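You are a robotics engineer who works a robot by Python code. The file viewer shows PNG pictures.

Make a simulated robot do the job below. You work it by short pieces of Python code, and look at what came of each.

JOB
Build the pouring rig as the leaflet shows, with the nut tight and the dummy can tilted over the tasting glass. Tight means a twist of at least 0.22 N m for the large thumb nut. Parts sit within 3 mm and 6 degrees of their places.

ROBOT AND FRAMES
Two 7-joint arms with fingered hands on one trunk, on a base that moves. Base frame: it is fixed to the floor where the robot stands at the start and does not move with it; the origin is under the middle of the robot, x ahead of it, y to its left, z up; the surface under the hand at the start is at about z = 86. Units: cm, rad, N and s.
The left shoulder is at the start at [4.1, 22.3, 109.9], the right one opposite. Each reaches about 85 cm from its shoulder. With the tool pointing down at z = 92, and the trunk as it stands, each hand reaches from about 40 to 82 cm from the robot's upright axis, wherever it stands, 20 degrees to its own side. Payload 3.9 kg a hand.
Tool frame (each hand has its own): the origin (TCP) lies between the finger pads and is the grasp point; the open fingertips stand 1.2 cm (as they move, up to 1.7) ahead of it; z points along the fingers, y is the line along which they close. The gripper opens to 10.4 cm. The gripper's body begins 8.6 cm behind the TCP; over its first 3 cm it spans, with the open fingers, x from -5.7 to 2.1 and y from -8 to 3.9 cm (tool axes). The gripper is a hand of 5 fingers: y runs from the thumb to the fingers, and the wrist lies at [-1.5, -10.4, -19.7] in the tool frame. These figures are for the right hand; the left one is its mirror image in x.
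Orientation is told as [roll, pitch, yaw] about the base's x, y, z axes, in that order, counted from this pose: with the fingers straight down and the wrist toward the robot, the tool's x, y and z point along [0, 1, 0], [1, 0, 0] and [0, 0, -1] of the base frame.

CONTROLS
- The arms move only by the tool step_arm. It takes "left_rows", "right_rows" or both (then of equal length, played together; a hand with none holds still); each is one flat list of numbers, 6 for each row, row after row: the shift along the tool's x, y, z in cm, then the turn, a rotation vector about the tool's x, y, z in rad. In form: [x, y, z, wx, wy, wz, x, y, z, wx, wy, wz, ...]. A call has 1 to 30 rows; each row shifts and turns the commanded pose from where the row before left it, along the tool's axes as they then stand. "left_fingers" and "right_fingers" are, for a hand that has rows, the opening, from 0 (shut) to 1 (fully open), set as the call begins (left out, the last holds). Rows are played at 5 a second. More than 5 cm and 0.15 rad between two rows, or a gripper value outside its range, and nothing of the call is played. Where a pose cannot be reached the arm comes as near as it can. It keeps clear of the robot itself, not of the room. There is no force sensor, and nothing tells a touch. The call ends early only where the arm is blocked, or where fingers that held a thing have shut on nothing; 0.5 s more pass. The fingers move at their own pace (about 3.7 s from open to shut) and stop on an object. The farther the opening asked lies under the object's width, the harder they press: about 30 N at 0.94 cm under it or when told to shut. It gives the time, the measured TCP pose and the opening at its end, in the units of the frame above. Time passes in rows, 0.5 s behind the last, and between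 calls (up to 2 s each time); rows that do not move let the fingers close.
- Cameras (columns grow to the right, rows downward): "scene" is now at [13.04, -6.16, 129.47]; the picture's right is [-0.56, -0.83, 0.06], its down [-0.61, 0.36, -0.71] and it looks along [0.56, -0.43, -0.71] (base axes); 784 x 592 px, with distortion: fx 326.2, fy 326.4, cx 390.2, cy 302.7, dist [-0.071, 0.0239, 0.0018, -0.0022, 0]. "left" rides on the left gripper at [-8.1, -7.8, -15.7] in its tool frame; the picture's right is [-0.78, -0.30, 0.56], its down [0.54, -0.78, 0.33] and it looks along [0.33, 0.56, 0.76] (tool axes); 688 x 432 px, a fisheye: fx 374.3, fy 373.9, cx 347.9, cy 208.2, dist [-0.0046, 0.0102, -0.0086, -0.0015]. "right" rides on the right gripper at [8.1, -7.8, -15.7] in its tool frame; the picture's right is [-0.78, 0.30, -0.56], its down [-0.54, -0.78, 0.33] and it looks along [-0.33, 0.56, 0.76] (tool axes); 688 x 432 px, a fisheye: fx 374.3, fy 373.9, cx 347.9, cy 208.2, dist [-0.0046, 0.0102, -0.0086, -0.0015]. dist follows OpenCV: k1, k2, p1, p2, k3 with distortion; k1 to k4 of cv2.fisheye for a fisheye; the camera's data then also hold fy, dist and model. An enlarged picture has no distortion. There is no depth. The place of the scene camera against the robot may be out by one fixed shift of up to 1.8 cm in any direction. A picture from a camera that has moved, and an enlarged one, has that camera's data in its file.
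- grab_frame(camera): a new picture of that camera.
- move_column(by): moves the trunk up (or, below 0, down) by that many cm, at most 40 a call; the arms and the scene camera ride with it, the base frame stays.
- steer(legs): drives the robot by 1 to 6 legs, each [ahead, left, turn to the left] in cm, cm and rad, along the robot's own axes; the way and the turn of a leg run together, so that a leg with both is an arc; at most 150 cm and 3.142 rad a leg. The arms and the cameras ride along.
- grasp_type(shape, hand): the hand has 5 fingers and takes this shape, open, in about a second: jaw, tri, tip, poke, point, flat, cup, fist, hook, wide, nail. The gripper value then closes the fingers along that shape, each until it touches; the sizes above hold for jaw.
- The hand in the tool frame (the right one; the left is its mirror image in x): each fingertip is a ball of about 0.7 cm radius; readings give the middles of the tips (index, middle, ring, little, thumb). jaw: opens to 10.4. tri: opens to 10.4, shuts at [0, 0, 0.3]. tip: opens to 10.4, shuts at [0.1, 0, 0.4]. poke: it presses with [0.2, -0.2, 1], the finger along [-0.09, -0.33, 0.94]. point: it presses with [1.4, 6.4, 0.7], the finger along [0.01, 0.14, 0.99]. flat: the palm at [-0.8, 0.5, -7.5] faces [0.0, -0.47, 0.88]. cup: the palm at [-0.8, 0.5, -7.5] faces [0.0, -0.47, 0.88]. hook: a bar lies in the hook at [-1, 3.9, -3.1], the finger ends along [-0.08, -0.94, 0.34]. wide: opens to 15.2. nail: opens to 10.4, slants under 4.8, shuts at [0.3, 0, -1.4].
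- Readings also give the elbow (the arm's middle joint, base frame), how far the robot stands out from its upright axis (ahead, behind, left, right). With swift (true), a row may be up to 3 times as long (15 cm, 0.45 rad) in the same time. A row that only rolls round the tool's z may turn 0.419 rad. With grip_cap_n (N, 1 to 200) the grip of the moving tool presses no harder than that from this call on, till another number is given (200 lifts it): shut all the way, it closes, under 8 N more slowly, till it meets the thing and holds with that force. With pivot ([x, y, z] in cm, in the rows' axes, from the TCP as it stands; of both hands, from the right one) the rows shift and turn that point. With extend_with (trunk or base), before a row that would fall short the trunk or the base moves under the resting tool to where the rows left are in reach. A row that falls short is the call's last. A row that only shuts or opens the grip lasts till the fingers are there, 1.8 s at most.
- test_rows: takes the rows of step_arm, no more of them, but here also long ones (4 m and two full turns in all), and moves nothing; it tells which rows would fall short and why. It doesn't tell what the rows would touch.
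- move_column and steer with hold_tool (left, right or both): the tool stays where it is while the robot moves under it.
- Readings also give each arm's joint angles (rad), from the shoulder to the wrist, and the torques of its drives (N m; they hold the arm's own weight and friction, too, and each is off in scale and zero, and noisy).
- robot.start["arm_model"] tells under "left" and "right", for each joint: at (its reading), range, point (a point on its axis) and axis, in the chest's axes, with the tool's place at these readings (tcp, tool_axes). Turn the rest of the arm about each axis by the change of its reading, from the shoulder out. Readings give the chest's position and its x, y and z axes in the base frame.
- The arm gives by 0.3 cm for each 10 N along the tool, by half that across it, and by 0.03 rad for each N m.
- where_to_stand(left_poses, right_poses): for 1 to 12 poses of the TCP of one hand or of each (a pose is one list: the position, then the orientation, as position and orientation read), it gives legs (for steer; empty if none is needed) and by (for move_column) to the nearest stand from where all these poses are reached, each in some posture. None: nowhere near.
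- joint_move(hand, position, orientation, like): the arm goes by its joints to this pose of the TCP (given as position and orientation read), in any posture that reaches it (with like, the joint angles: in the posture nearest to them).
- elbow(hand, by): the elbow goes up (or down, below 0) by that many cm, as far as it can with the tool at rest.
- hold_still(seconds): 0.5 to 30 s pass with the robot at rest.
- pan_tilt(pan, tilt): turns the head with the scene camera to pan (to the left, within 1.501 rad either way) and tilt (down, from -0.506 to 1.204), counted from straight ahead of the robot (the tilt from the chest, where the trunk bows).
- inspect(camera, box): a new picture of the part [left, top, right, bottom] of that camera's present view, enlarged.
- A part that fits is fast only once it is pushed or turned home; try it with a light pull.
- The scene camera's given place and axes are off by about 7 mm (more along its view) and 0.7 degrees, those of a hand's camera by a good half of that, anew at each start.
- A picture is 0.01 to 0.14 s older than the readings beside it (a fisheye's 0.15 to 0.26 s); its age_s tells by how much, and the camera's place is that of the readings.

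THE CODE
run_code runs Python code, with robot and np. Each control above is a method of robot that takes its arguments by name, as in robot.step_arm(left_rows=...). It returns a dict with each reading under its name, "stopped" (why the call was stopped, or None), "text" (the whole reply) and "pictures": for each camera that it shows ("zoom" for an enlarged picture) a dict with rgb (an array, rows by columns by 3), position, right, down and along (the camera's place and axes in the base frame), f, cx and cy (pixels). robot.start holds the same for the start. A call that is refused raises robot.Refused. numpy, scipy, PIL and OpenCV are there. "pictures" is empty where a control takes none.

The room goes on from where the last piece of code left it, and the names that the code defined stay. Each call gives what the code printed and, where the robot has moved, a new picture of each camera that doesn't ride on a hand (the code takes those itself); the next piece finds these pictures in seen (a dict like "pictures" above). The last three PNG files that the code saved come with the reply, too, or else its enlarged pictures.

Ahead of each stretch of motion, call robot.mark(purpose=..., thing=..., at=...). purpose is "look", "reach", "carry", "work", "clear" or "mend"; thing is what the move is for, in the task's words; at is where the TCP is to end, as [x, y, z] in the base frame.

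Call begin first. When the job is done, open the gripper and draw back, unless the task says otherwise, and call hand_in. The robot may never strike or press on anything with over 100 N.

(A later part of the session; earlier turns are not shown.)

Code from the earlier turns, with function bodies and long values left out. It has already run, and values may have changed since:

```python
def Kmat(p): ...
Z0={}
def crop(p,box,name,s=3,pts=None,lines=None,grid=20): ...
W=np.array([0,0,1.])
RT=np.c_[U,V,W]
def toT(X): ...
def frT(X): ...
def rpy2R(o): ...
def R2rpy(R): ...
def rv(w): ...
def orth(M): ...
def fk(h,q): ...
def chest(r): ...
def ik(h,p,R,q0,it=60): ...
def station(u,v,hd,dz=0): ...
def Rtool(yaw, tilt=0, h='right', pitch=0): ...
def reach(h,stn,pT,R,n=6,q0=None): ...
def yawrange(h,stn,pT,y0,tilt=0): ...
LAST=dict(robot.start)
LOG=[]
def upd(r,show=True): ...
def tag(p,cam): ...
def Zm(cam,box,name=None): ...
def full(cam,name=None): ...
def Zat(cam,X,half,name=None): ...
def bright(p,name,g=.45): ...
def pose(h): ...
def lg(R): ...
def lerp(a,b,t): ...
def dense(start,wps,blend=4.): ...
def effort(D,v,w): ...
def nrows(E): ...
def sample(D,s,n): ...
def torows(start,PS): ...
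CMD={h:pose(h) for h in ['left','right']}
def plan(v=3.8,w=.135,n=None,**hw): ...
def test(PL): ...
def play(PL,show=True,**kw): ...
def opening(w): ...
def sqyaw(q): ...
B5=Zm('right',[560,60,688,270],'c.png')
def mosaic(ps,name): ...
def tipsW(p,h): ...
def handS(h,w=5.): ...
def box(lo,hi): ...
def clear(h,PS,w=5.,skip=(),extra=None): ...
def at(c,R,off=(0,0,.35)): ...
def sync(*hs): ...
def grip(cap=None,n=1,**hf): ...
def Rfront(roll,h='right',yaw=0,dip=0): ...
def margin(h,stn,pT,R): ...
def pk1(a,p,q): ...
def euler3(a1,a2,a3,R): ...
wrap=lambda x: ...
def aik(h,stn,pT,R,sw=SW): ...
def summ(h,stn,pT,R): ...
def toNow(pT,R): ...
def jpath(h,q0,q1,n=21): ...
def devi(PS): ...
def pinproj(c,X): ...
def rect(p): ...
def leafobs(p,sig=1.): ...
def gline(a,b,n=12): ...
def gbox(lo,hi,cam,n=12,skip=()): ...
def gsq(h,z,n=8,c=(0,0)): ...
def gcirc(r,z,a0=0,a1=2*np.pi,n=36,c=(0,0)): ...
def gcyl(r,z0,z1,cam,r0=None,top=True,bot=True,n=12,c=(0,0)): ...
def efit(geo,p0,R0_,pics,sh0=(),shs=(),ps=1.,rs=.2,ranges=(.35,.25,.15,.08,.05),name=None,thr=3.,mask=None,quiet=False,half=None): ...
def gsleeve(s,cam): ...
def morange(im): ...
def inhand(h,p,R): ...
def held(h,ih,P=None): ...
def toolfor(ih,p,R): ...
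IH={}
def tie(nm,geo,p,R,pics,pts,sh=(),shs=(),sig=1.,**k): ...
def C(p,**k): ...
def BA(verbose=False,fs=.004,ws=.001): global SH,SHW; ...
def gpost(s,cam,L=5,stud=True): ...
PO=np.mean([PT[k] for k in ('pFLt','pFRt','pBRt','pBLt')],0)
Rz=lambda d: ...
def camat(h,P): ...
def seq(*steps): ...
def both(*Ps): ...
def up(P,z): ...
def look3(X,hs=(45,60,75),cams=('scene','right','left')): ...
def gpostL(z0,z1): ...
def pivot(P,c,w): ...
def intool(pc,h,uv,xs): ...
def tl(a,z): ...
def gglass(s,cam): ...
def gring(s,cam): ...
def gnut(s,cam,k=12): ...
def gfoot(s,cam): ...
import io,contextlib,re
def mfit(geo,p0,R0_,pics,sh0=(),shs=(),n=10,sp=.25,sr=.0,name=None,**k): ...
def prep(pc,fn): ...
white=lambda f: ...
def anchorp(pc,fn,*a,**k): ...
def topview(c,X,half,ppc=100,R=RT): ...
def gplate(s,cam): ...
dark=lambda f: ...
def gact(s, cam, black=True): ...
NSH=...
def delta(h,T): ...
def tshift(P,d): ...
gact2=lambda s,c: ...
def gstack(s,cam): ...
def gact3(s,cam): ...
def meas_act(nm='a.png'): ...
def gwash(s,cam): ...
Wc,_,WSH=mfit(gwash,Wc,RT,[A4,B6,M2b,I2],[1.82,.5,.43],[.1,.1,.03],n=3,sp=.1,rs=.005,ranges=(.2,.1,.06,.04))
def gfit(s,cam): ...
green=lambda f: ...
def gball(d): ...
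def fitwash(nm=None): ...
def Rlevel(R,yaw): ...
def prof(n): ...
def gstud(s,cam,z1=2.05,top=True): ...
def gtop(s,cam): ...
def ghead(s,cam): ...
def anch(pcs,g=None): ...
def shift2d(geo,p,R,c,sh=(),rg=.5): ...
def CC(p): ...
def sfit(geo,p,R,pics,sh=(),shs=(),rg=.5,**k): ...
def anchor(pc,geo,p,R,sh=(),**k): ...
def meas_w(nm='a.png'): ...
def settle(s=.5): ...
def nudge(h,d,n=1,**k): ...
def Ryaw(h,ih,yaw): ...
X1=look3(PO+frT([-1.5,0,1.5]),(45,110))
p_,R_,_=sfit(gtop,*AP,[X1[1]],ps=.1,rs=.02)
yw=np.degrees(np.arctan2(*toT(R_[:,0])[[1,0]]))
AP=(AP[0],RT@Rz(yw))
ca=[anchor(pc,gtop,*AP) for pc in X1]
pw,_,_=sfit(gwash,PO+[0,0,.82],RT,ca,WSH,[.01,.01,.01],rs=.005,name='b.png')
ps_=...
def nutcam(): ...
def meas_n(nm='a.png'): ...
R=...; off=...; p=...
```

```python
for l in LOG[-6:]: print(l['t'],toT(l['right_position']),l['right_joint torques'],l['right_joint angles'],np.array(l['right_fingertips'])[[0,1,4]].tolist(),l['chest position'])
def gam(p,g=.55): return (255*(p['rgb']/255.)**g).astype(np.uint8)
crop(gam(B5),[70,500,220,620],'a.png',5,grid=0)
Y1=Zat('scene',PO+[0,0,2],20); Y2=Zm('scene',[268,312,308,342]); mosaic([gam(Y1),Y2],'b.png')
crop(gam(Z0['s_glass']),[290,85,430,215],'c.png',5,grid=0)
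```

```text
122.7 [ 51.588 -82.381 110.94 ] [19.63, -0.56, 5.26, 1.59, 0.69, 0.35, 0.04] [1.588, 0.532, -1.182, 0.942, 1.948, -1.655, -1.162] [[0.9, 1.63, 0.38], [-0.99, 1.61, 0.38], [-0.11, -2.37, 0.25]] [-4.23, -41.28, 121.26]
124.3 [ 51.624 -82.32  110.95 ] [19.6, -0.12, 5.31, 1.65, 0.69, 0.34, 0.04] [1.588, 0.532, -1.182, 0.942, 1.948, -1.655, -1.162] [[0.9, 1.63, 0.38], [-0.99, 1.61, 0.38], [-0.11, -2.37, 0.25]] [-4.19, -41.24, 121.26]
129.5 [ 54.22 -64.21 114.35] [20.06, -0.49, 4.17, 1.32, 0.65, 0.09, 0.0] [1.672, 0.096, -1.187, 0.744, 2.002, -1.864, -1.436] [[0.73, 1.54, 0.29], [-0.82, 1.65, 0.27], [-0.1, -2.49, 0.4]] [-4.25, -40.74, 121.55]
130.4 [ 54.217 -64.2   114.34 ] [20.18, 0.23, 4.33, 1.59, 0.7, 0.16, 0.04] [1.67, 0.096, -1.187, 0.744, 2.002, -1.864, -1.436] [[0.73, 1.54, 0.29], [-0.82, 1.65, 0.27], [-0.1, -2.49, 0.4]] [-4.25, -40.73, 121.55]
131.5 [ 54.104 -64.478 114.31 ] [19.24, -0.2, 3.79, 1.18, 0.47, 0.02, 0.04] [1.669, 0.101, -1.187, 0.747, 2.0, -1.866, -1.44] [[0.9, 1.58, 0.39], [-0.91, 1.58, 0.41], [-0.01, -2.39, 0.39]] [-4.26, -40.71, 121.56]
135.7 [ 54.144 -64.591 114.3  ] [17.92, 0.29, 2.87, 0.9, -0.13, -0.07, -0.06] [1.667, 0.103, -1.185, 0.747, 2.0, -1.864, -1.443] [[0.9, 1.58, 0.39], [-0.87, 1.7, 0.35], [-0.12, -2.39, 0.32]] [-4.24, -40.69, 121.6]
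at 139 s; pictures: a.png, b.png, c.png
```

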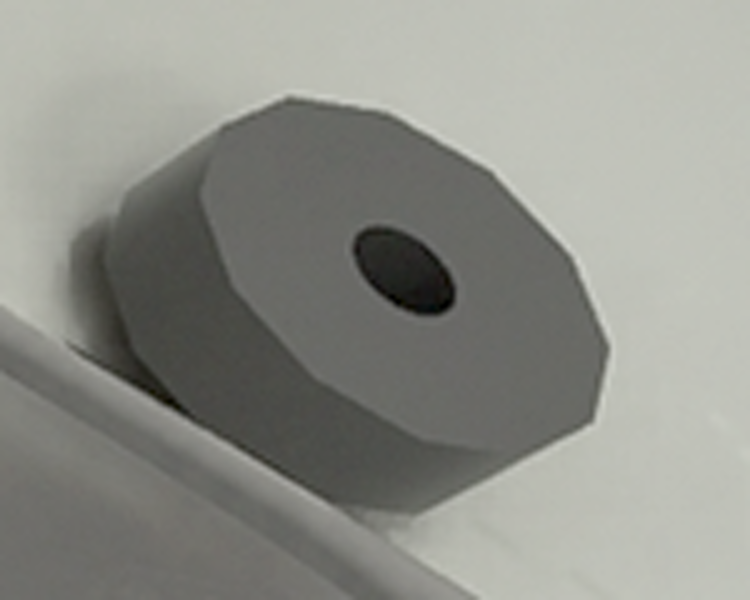

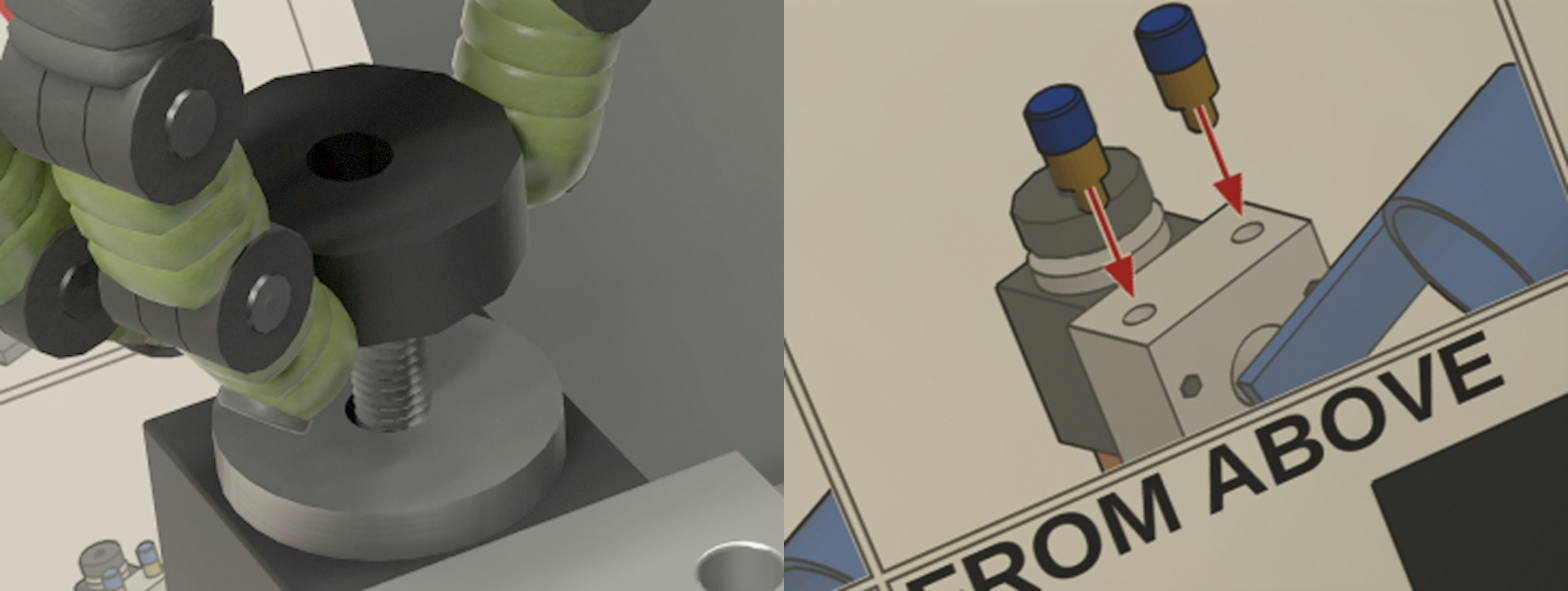

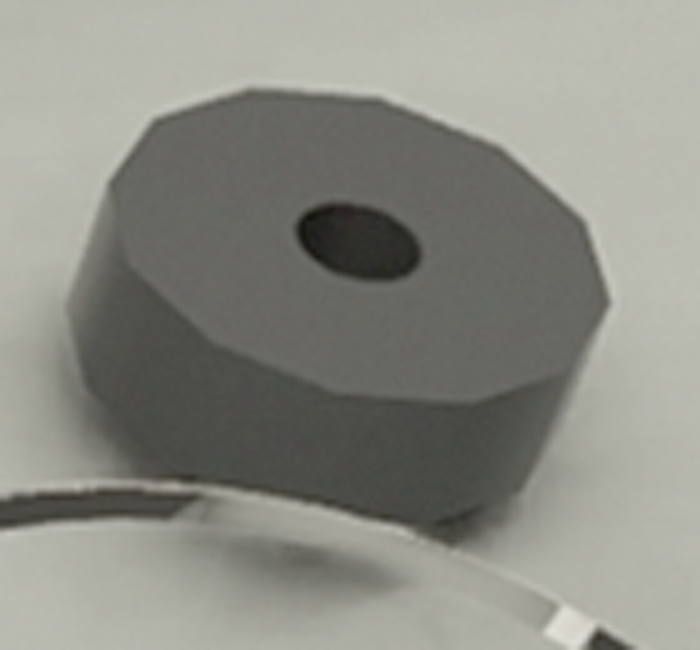

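```python
IH['right']=inhand('right',p,R)
nudge('right',[-.04,-.06,.35],1); p,R,off=meas_n()
```

```text
right T [ 53.924 -64.7   114.34 ] err [-0.031  0.519 -0.066] [-0.004 -0.001 -0.003] w 2.35 q [1.669, 0.108, -1.183, 0.752, 2.0, -1.869, -1.438] chest z 121.29
['fit T [ 54.168 -64.813 110.882]', 'inl [(74, 80)]', 'fit T [ 53.933 -64.853 110.79 ]', 'inl [(54, 80)]']
fit T [ 54.174 -65.092 114.657] axis z [-0.003 -0.006  1.   ] yaw 88.31 shape [1.699 1.125 0.429] sd [0.004 0.003 0.004 0.004 0.003 0.008] inl [(62, 98), (84, 98)]
nut bottom off [-0.09  -0.136  2.861] in hand [ 0.082 -0.298 -0.136] [20.72, -0.62, 4.42, 1.3, 0.73, 0.14, 0.05]
at 144 s; pictures: scene, a.png
```

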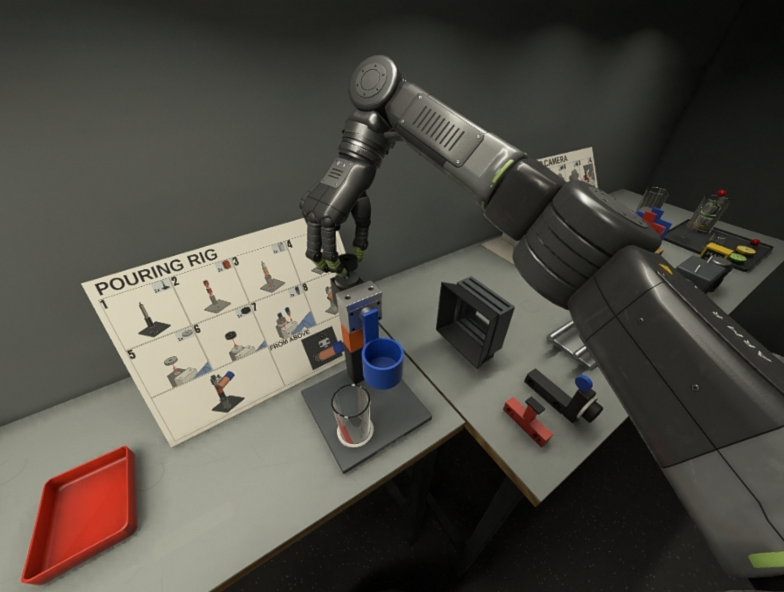

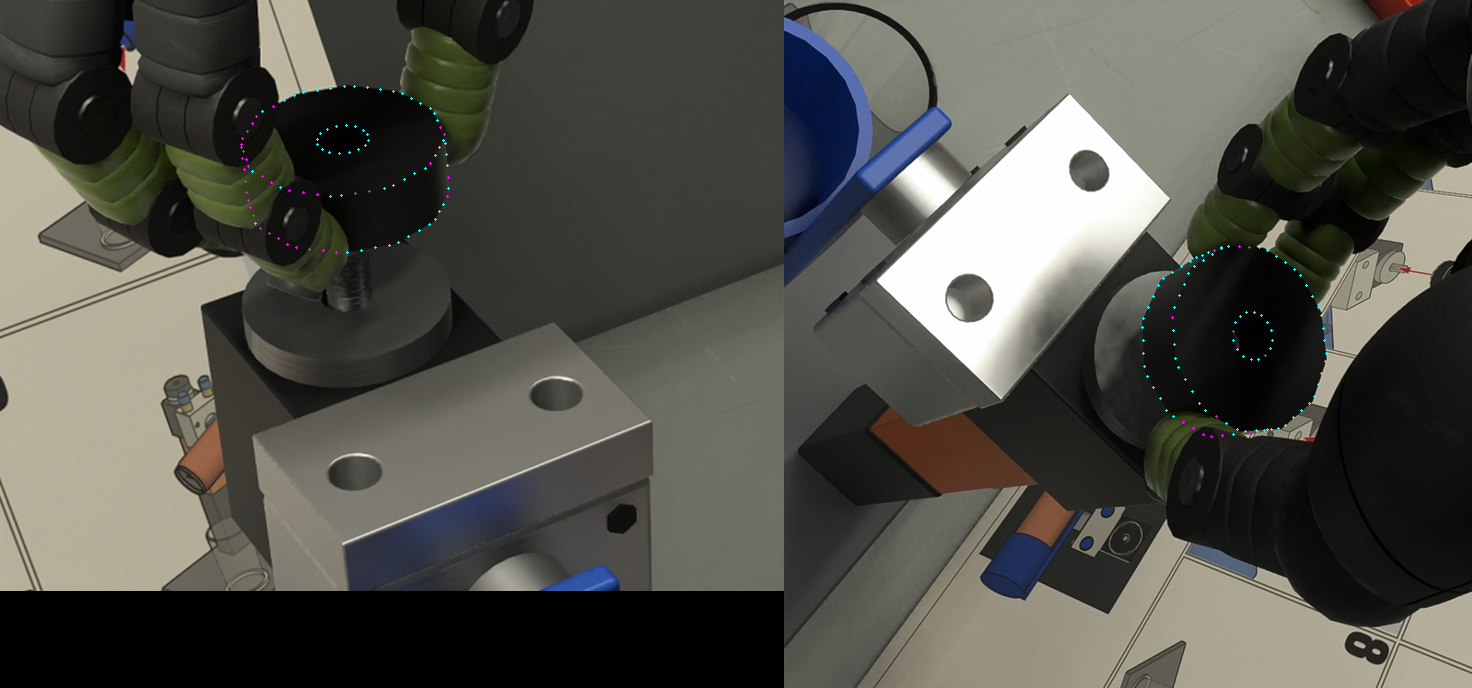

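```python
IH['right']=inhand('right',p,R)
nudge('right',[.09,.135,0],1); p,R,off=meas_n('b.png')
if np.hypot(*off[:2])<.11:
    IH['right']=inhand('right',p,R); nudge('right',[-off[0]*.6,-off[1]*.6,-.6],3); p,R,off=meas_n()
```

```text
right T [ 54.04 -64.67 114.46] err [-0.005  0.414  0.054] [-0.006 -0.001  0.   ] w 2.35 q [1.67, 0.101, -1.183, 0.742, 1.998, -1.871, -1.442] chest z 121.29
['fit T [ 54.164 -64.81  110.872]', 'inl [(73, 80)]', 'fit T [ 54.099 -64.928 110.878]', 'inl [(54, 80)]']
fit T [ 54.346 -64.984 114.642] axis z [0.01 0.   1.  ] yaw 89.17 shape [1.705 1.124 0.426] sd [0.004 0.003 0.004 0.003 0.003 0.008] inl [(65, 98), (85, 98)]
nut bottom off [ 0.067 -0.035  2.845] in hand [-0.131 -0.353 -0.085] [19.69, 0.4, 4.5, 1.79, 0.73, 0.22, 0.07]
right T [ 53.834 -64.713 113.68 ] err [-0.171  0.349 -0.126] [-0.005 -0.001  0.   ] w 2.32 q [1.656, 0.108, -1.183, 0.757, 1.993, -1.862, -1.44] chest z 121.29
['fit T [ 54.166 -64.815 110.874]', 'inl [(73, 80)]', 'fit T [ 54.029 -64.779 110.858]', 'inl [(55, 80)]']
fit T [ 54.299 -65.009 114.016] axis z [ 0.01  -0.003  1.   ] yaw 89.23 shape [1.703 1.12  0.427] sd [0.004 0.003 0.004 0.004 0.003 0.008] inl [(66, 98), (87, 98)]
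nut bottom off [ 0.02  -0.057  2.22 ] in hand [-0.262 -0.215 -0.221] [20.3, -0.53, 4.38, 1.38, 0.71, 0.18, 0.03]
at 152 s; pictures: scene, b.png, a.png
```

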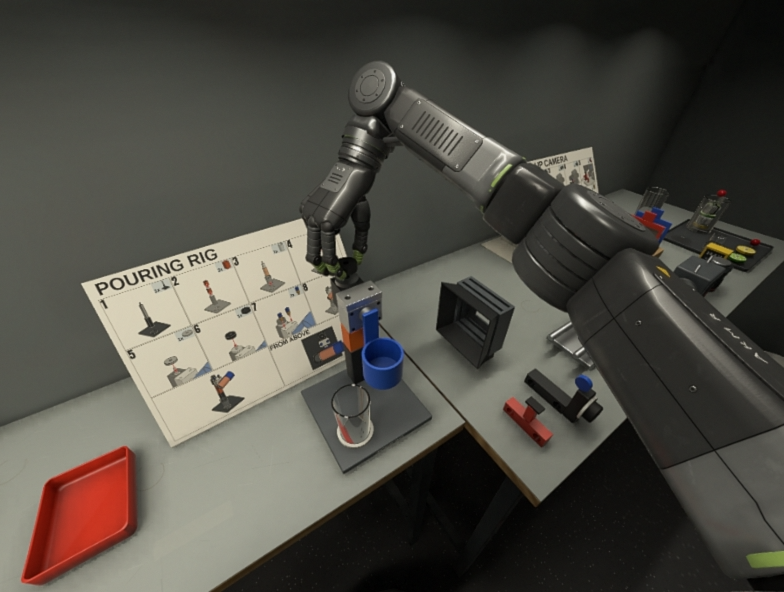

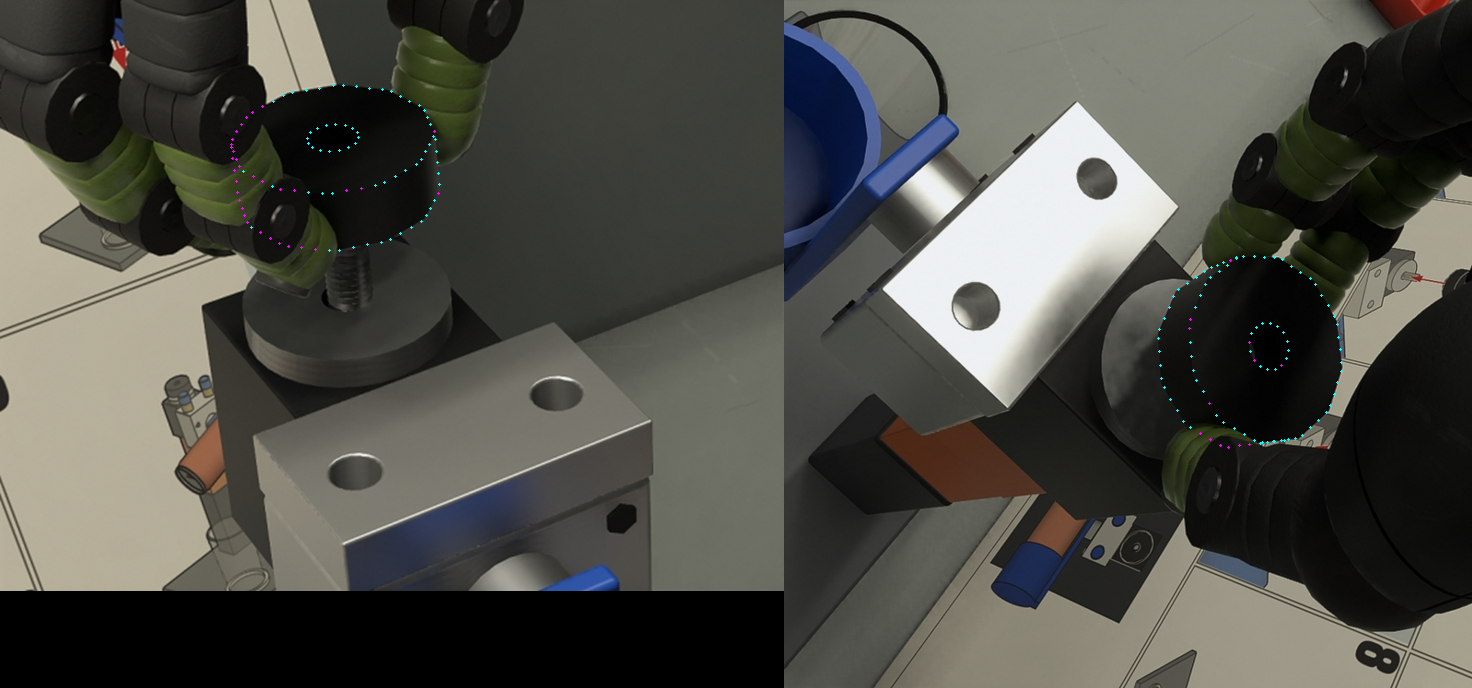

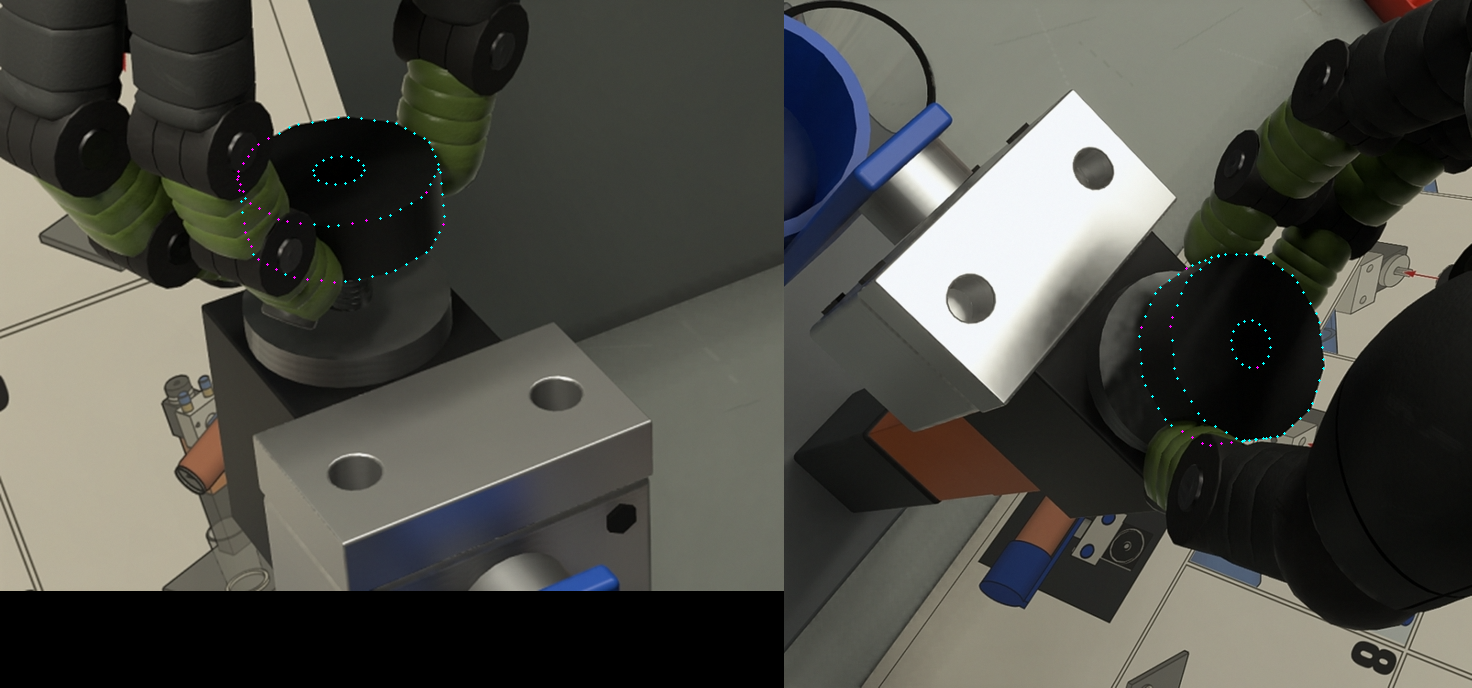

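```python
IH['right']=inhand('right',p,R); nudge('right',[0,.03,-.6],3); p,R,off=meas_n()
```

```text
right T [ 54.166 -64.678 113.07 ] err [ 0.161  0.354 -0.136] [-0.005 -0.001  0.   ] w 2.37 q [1.646, 0.112, -1.182, 0.766, 1.988, -1.854, -1.442] chest z 121.3
['fit T [ 54.162 -64.815 110.872]', 'inl [(73, 80)]', 'fit T [ 54.059 -64.804 110.833]', 'inl [(58, 80)]']
fit T [ 54.297 -64.976 113.505] axis z [ 0.004 -0.006  1.   ] yaw 87.41 shape [1.705 1.127 0.428] sd [0.004 0.003 0.004 0.004 0.003 0.008] inl [(63, 98), (77, 98)]
nut bottom off [ 0.025 -0.021  1.709] in hand [ 0.038 -0.163 -0.299] [19.27, -0.61, 4.11, 1.78, 0.72, 0.08, 0.05]
at 157 s; pictures: scene, a.png
```

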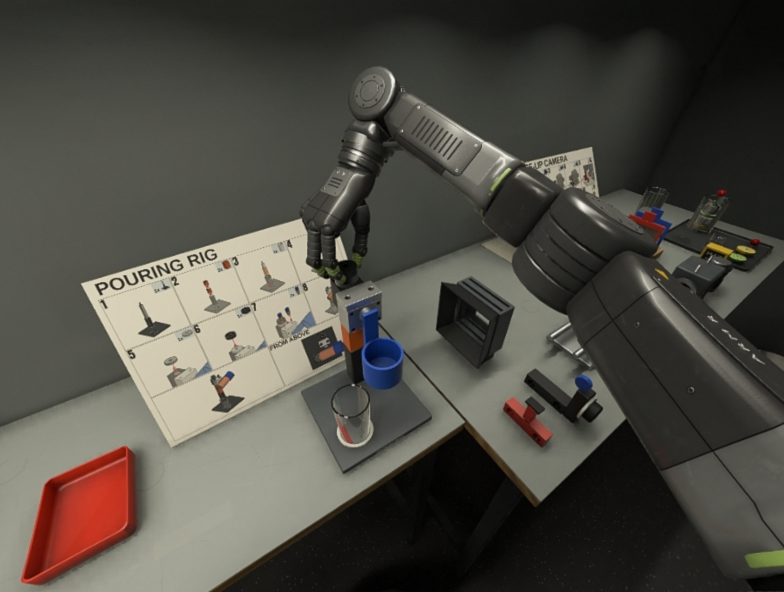

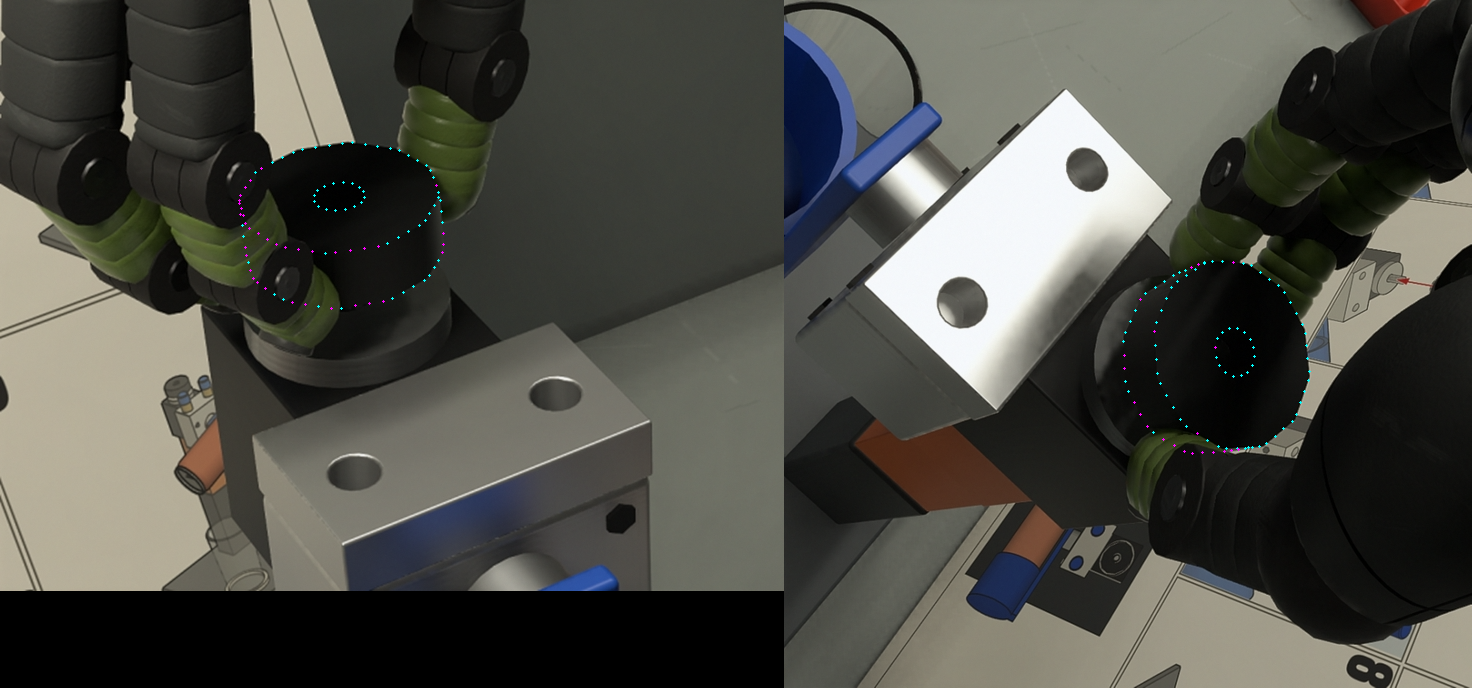

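```python
IH['right']=inhand('right',p,R)
def yawof(R): return np.degrees(np.arctan2(*toT(R[:,1])[[1,0]]))
def stroke(deg,dz=0.,w=.148,c=(0,-.24,0),d=(0,0)):
    P=CMD['right']; cc=P[0]+P[1]@np.array(c); n=nrows(abs(np.radians(deg))/w); s=np.cumsum(prof(n)); s/=s[-1]
    out=[pivot(P,cc,W*np.radians(deg)*t) for t in s]; return [(a+frT([d[0],d[1],dz])*t,A) for (a,A),t in zip(out,s)]
robot.mark(purpose='work',thing='thumb nut',at=(PO+[0,0,2.2]).tolist())
PS=[up(P,-.18) for P in [CMD['right']]+stroke(-90,-.04)]
play({'right':PS+PS[-1:]}); print(yawof(pose('right')[1])); p,R,off=meas_n()
```

```text
right T [ 54.315 -64.733 113.15 ] err [0.016 0.47  0.164] [-0.    -0.005  0.007] w 2.41 q [1.723, 0.482, -1.395, 1.628, 1.408, -1.229, 0.482] chest z 121.39
15.412564689019145
['fit T [ 54.194 -64.828 110.843]', 'inl [(75, 80)]', 'fit T [ 54.095 -64.816 110.758]', 'inl [(59, 80)]']
fit T [ 54.285 -64.968 113.49 ] axis z [0.002 0.002 1.   ] yaw 0.33 shape [1.708 1.123 0.427] sd [0.007 0.005 0.008 0.003 0.003 0.008] inl [(70, 98), (89, 98)]
nut bottom off [ 0.016 -0.021  1.694] in hand [-0.08  -0.149 -0.128] [16.44, -0.85, 5.4, -0.16, -0.04, 0.08, 0.09]
at 162 s; pictures: scene, a.png
```

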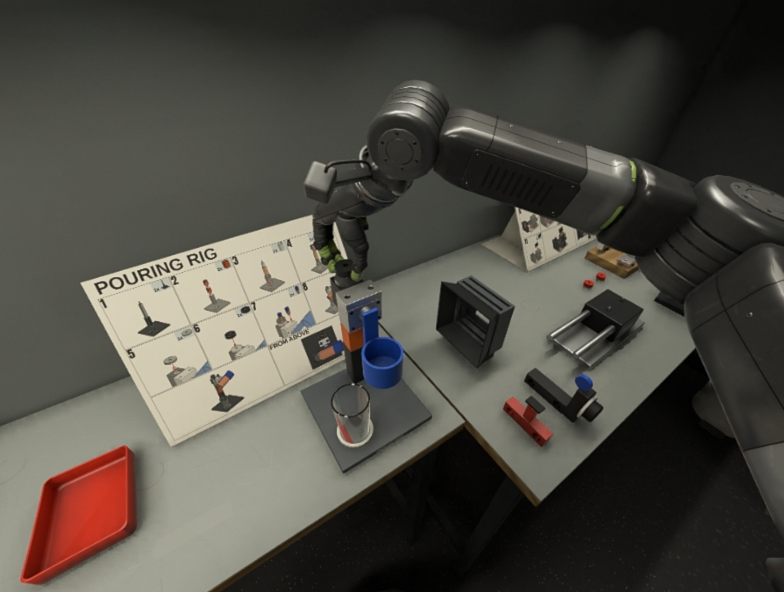

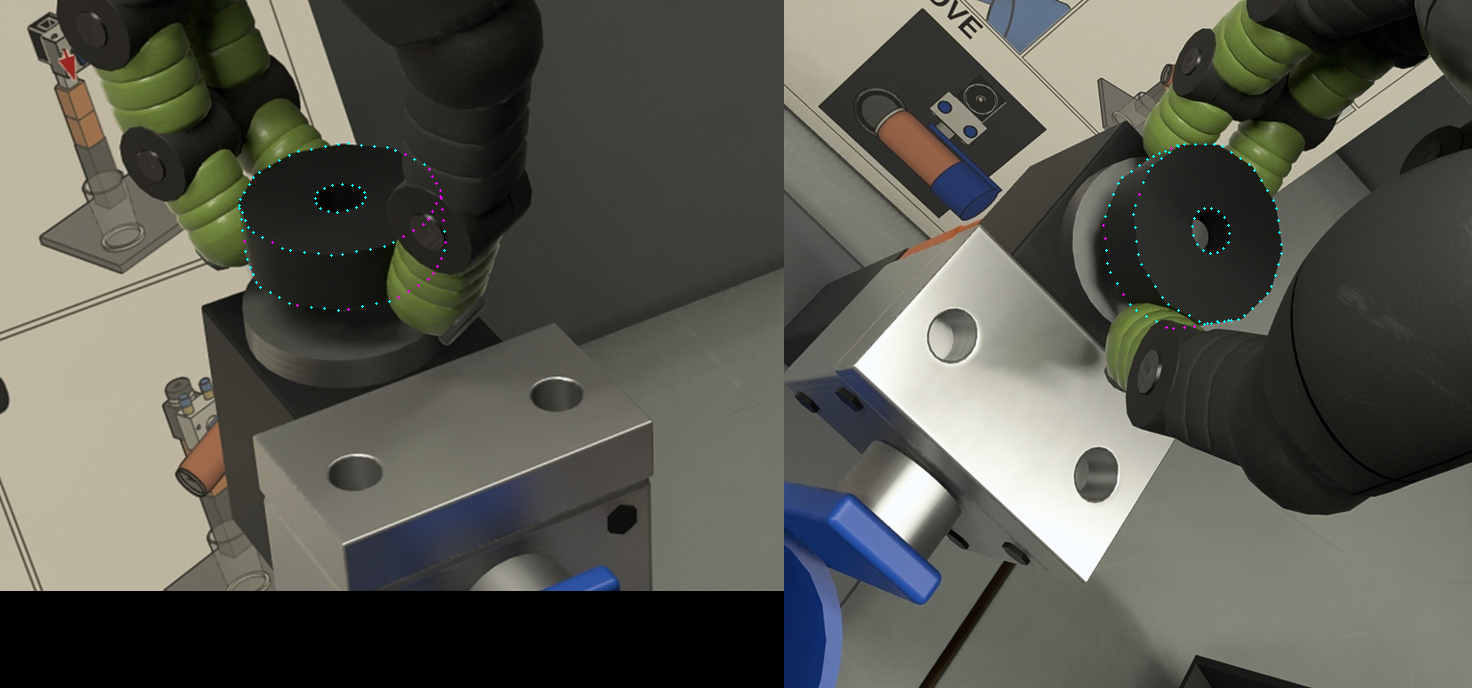

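```python
IH['right']=inhand('right',p,R)
PS=stroke(-75,0.02); r=test({'right':PS}); assert 'every row is in reach' in r['text']
play({'right':PS+PS[-1:]}); print(yawof(pose('right')[1]),toT(LAST['right_elbow'])); p,R,off=meas_n()
```

```text
11 every row is in reach
right fingertips at the last pose, as now bent (base frame): [[37.3, -77.9, 112.6], [35.6, -78.5, 112.6], [33.6, -76.9, 119.6], [32.4, -77.0, 120.0], [35.4, -74.3, 112.7]]
right T [ 54.339 -64.985 113.13 ] err [0.152 0.488 0.124] [-0.007 -0.008  0.003] w 2.37 q [1.916, 0.171, -1.639, 1.491, 1.276, -1.796, 1.84] chest z 121.36
-59.816793811657945 [ 26.532 -78.827 131.76 ]
['fit T [ 54.159 -64.814 110.877]', 'inl [(78, 80)]', 'fit T [ 54.141 -64.869 110.879]', 'inl [(36, 80)]']
fit T [ 54.255 -64.937 113.479] axis z [-0.004  0.003  1.   ] yaw -76.15 shape [1.689 1.126 0.423] sd [0.003 0.004 0.004 0.004 0.003 0.009] inl [(63, 98), (84, 98)]
nut bottom off [-0.008  0.009  1.683] in hand [-0.058 -0.165 -0.26 ] [15.97, 0.74, 4.24, -1.16, 0.08, -0.57, -0.04]
at 168 s; pictures: scene, a.png
```

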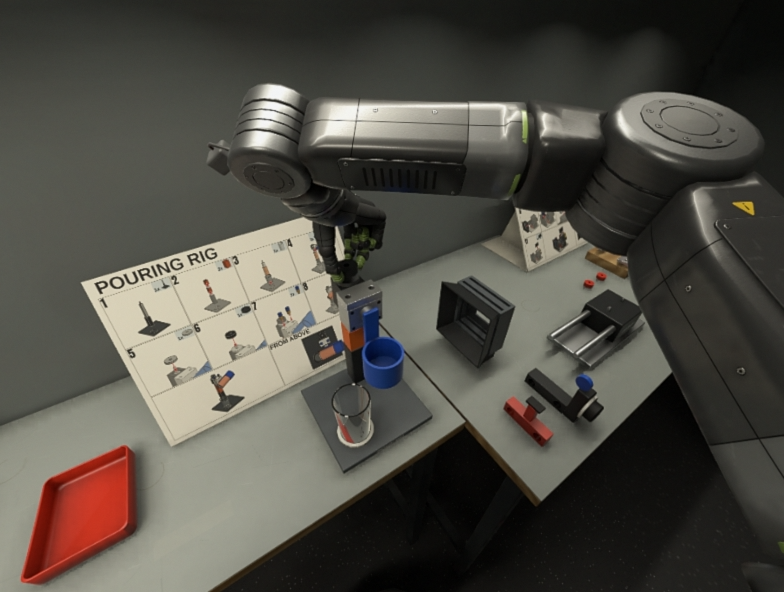

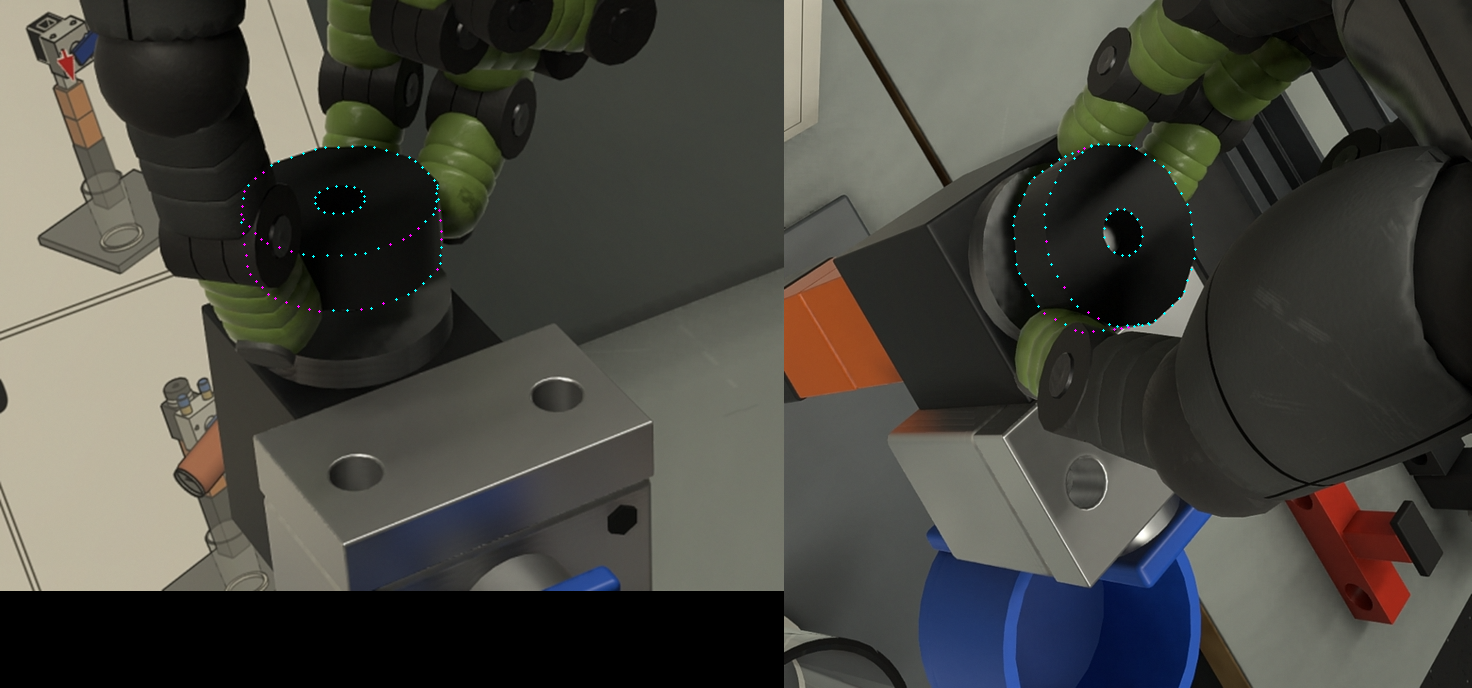

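```python
PIV=np.array([0,-.22,0])
def roll(deg,pre=0,w=.2,dz=0.,post=0,**k):
    n=nrows(abs(np.radians(deg))/w) if deg else 0; a=-np.radians(deg)*prof(n)/max(prof(n).sum(),1e-9)
    rows=[[0,0,-dz/pre,0,0,0] for _ in range(pre)]+[[0,0,0,0,0,x] for x in a]+[[0]*6]*post
    t=LAST['t']; r=upd(robot.step_arm(right_rows=np.array(rows,float).ravel().tolist(),pivot=PIV.tolist(),**k),False)
    P=tshift(CMD['right'],[0,0,-dz]); CMD['right']=pivot(P,P[0]+P[1]@PIV,P[1][:,2]*a.sum()); q,Q=pose('right')
    print('yaw %.1f'%yawof(Q),'err',toT(q-CMD['right'][0]),toT(lg(Q@CMD['right'][1].T)),'w',r['right_grip_width'],'tq',r['right_joint torques'],'dt %.1f'%(r['t']-t))
    if r['stopped'] or np.linalg.norm(q-CMD['right'][0])>1.3: print(r['text']); sync('right'); raise RuntimeError('short')
NUT=dict(z=p[2],R=R); NH=[]
def nutstate(nm=None,turn=0):
    X=Zat('scene',PO+frT([-1.5,0,1.5]),38); 
    with contextlib.redirect_stdout(io.StringIO()) as f:
        c=anchor(X,gtop,*AP); a,A,_=efit(gtop,*AP,[c],ps=.1,rs=.02,ranges=(.1,.05,.03))
        pc=Zat('right',pose('right')[0]+frT([0,-.2,0]),70); best=None
        for d in (0,10,-10):
            g=io.StringIO()
            with contextlib.redirect_stdout(g): o=sfit(gnut,pose('right')[0]+pose('right')[1]@[0,-.2,-.2],Rz(turn+d)@NUT['R'],[pc],NSH,[.001,.01,.01],rs=.1,thr=2,n=1,ranges=(.15,.1,.06,.04))
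            k=int(re.findall(r'\((\d+), \d+\)',g.getvalue())[0])
            if best is None or k>best[0]+3: best=(k,o)
        ph,Rh,_=best[1]; yw=np.degrees(np.arctan2(*toT(Rh[:,0])[[1,0]])); y0=np.degrees(np.arctan2(*toT(NUT['R'][:,0])[[1,0]])); slip=(yw-y0-turn+15)%30-15; NUT['R']=RT@Rz(yw)
        def g2(s,cam): return [x+np.r_[0,s[1],s[0],0,0,0] for x in [np.c_[x[:,:3]@Rz(yw).T,x[:,3:]@Rz(yw).T] for x in gnut(NSH,Rz(yw).T@cam)]]
        _,_,s=efit(g2,np.r_[PO[:2],NUT['z']+turn/360*.06],RT,[c],[0,0],[.1,.01],ps=.0005,rs=.0005,ranges=(.12,.07,.04,.03),thr=1.5); NUT['z']+=turn/360*.06+s[0]
    NH.append(NUT['z']-PO[2]-1.13); ih=inhand('right',ph,Rh)[0]
    print('  nut height %.3f'%NH[-1],'slip(mod30) %.1f'%slip,'in hand',ih,best[0],'head yaw %.2f'%np.degrees(np.arctan2(*toT(A[:,0])[[1,0]])),re.findall(r'fit T \[.*?\]',f.getvalue())[0],re.findall(r'inl .*',f.getvalue())[-1])
    if nm: mosaic([gam(X,.7),gam(pc,.7)],nm)
    return NH[-1],slip,ih
nutstate()
for i in range(2):
    roll(165,pre=3,w=.26,right_fingers=opening(4.9),post=1); nutstate('b.png')
    roll(-165,pre=6,w=.19,dz=-.04,right_fingers=0,grip_cap_n=10,post=1); nutstate('a.png',-165)
```

```text
nut height 1.665 slip(mod30) -0.4 in hand [-0.137 -0.106 -0.073] 86 head yaw -0.88 fit T [ 54.163 -64.811 110.886] inl [(66, 98)]
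yaw 105.0 err [-0.033  0.365 -0.047] [-0.002 -0.003 -0.001] w 4.87 tq [20.69, -0.41, 4.08, 1.11, 0.61, 0.07, 0.02] dt 10.9
  nut height 1.666 slip(mod30) -0.1 in hand [-0.066 -0.134 -0.425] 86 head yaw -1.03 fit T [ 54.168 -64.811 110.886] inl [(80, 98)]
yaw -59.8 err [ 0.158  0.468 -0.106] [-0.008 -0.005  0.004] w 2.27 tq [17.5, 1.29, 6.26, -1.35, -0.44, -0.31, -0.02] dt 9.5
  nut height 1.614 slip(mod30) -0.7 in hand [-0.036 -0.09  -0.478] 74 head yaw -0.90 fit T [ 54.153 -64.808 110.889] inl [(63, 98)]
yaw 105.0 err [ 0.157  0.549 -0.117] [-0.005 -0.007  0.   ] w 4.93 tq [20.63, 0.2, 4.06, 1.59, 0.64, 0.22, 0.08] dt 8.1
  nut height 1.609 slip(mod30) 0.3 in hand [ 0.114 -0.321 -0.341] 91 head yaw -1.02 fit T [ 54.163 -64.805 110.884] inl [(81, 98)]
yaw -59.8 err [-0.098  0.34   0.004] [-0.007 -0.007  0.004] w 2.27 tq [16.57, -0.21, 5.84, -1.55, -0.42, 0.08, 0.08] dt 9.5
  nut height 1.558 slip(mod30) 2.2 in hand [ 0.165 -0.144 -0.332] 84 head yaw -0.85 fit T [ 54.151 -64.811 110.886] inl [(68, 98)]
at 206 s; pictures: scene, b.png, a.png
```

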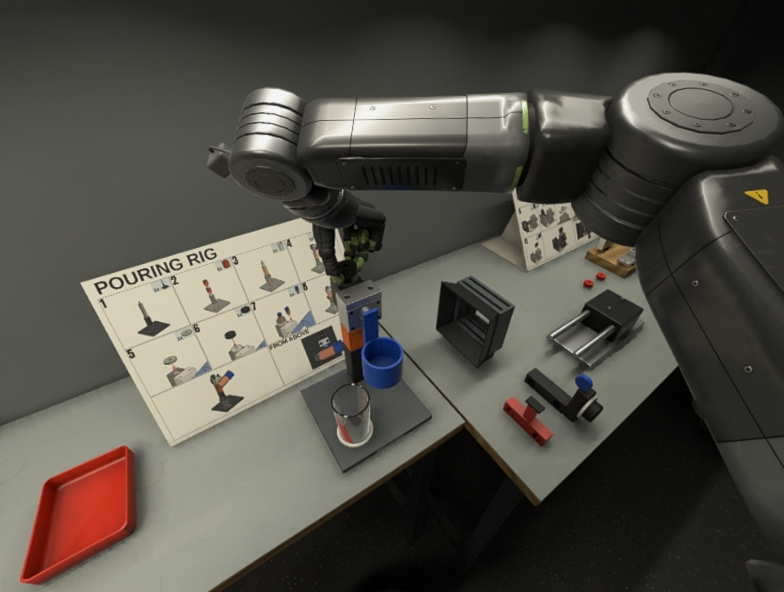

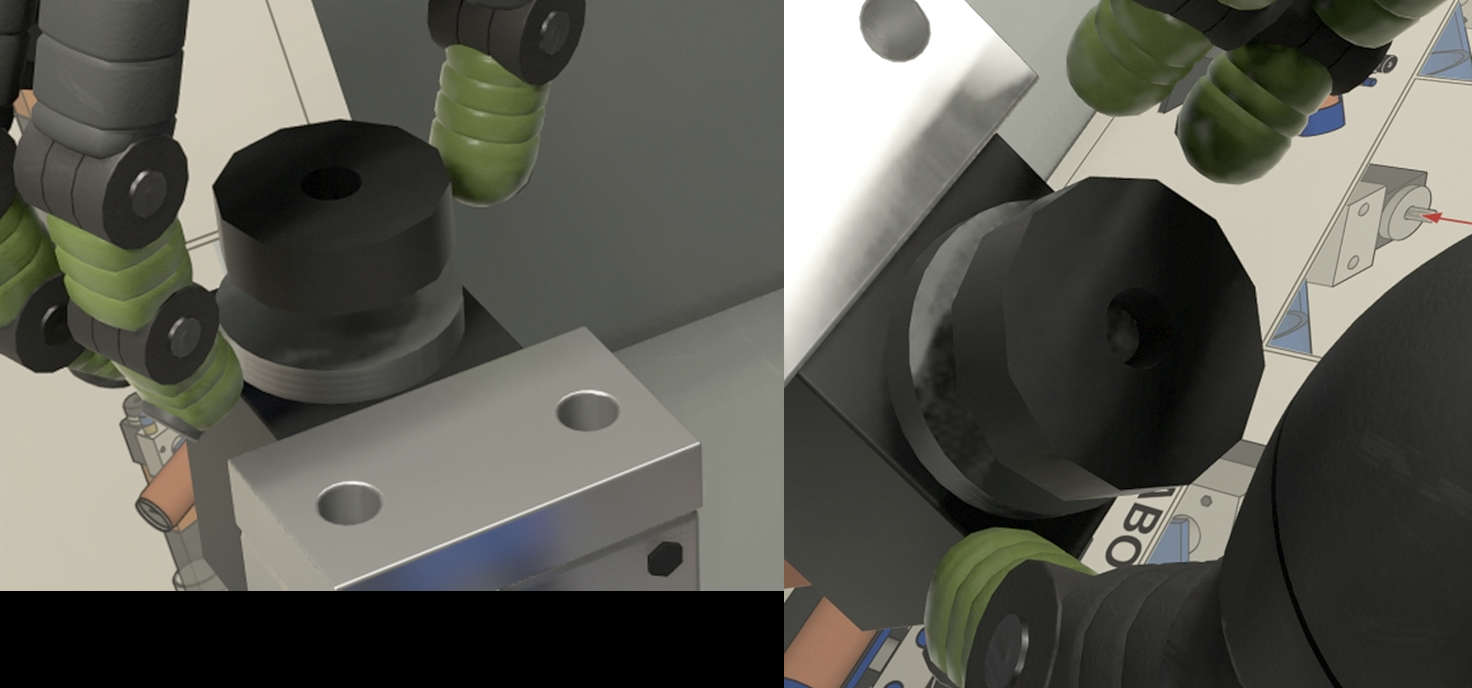

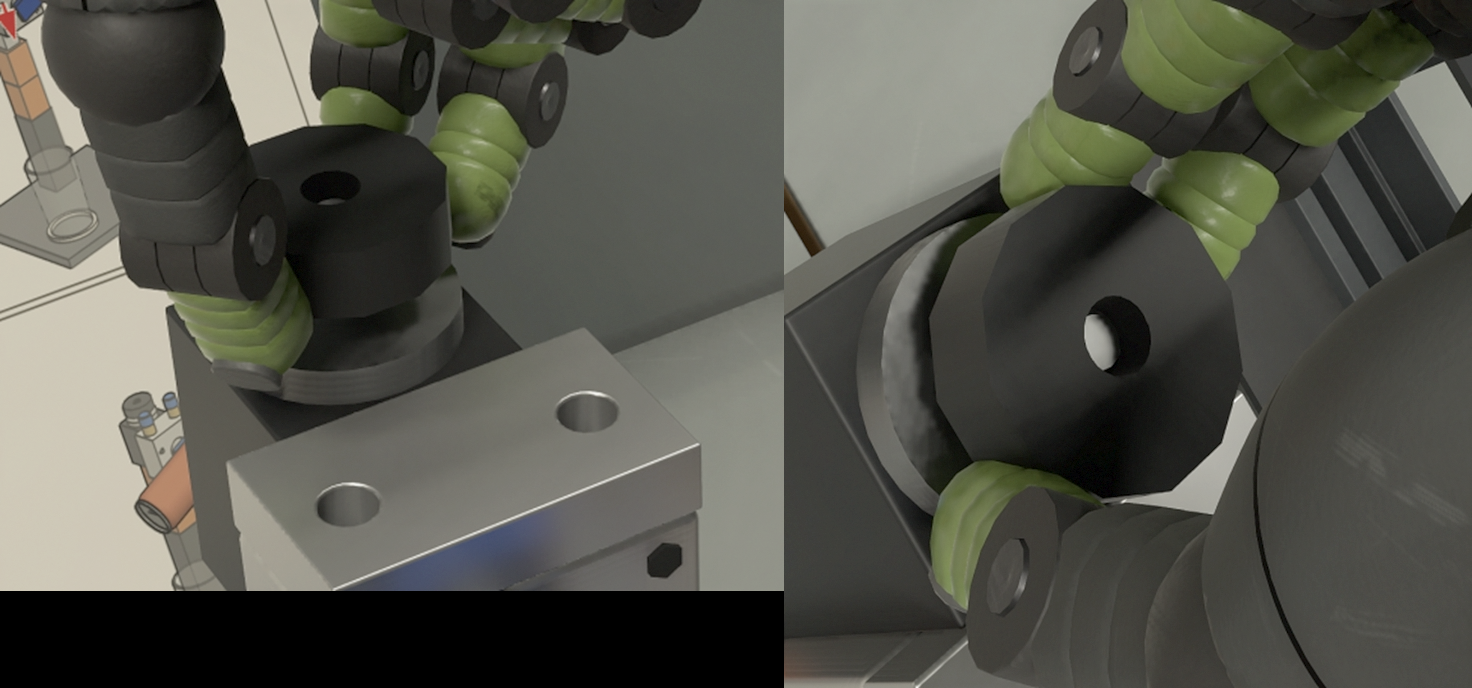

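```python
import inspect as _i
robot.mark(purpose='work',thing='thumb nut',at=CMD['right'][0].tolist())
for i in range(3):
    roll(165,pre=3,w=.26,right_fingers=opening(4.9),post=1); h0,_,ih=nutstate()
    roll(-165,pre=6,w=.19,dz=-.01,right_fingers=0,grip_cap_n=10,post=1); h,s,ih=nutstate('a.png',-165)
    if h0-h<0.02 or h<1.36: break
print(NH)
```

```text
yaw 105.5 err [-0.04   0.394 -0.007] [-0.007 -0.004  0.008] w 4.98 tq [19.66, 0.15, 4.44, 1.09, 0.77, 0.13, 0.03] dt 6.9
  nut height 1.553 slip(mod30) -0.3 in hand [-0.169 -0.331 -0.209] 85 head yaw -0.95 fit T [ 54.167 -64.814 110.888] inl [(80, 98)]
yaw -59.8 err [ 0.218  0.277 -0.076] [-0.005 -0.007  0.004] w 2.28 tq [17.81, 2.27, 4.85, -2.29, -0.72, -1.29, -0.15] dt 9.1
  nut height 1.506 slip(mod30) 5.4 in hand [ 0.024 -0.287 -0.2  ] 82 head yaw -0.89 fit T [ 54.14  -64.813 110.884] inl [(67, 98)]
yaw 105.3 err [-0.072  0.199  0.073] [ 0.003 -0.002  0.005] w 4.95 tq [20.54, -0.35, 4.22, 1.21, 0.61, 0.19, 0.09] dt 8.0
  nut height 1.496 slip(mod30) -0.2 in hand [-0.173 -0.028 -0.18 ] 85 head yaw -1.03 fit T [ 54.164 -64.814 110.886] inl [(74, 98)]
yaw -59.7 err [ 0.017  0.535 -0.056] [-0.002 -0.006  0.005] w 2.28 tq [16.65, 2.82, 3.92, -2.69, -0.77, -1.21, -0.04] dt 8.8
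  nut height 1.445 slip(mod30) -3.1 in hand [ 0.165  0.018 -0.305] 78 head yaw -0.83 fit T [ 54.149 -64.814 110.88 ] inl [(69, 98)]
yaw 105.5 err [ 0.036  0.341 -0.007] [-0.001 -0.001  0.009] w 5.01 tq [20.55, -0.43, 4.2, 0.95, 0.62, 0.14, 0.08] dt 8.0
  nut height 1.439 slip(mod30) -0.3 in hand [ 0.001 -0.159 -0.269] 87 head yaw -1.04 fit T [ 54.172 -64.814 110.886] inl [(77, 98)]
yaw -59.4 err [ 0.104  0.361 -0.046] [-0.005 -0.007  0.011] w 2.46 tq [19.42, 1.37, 6.71, -2.23, -0.84, -0.23, 0.01] dt 9.7
  nut height 1.386 slip(mod30) 0.7 in hand [ 0.01  -0.124 -0.264] 79 head yaw -0.96 fit T [ 54.149 -64.814 110.889] inl [(66, 98)]
[np.float64(1.6653904690053976), np.float64(1.6661345494542799), np.float64(1.6141950078836187), np.float64(1.609191984769633), np.float64(1.5576810167974129), np.float64(1.5528859142846825), np.float64(1.5058449153078994), np.float64(1.4961877071115266), np.float64(1.4449255281665598), np.float64(1.4391090562197162), np.float64(1.3860527915256808)]
at 256 s; pictures: scene, a.png
```

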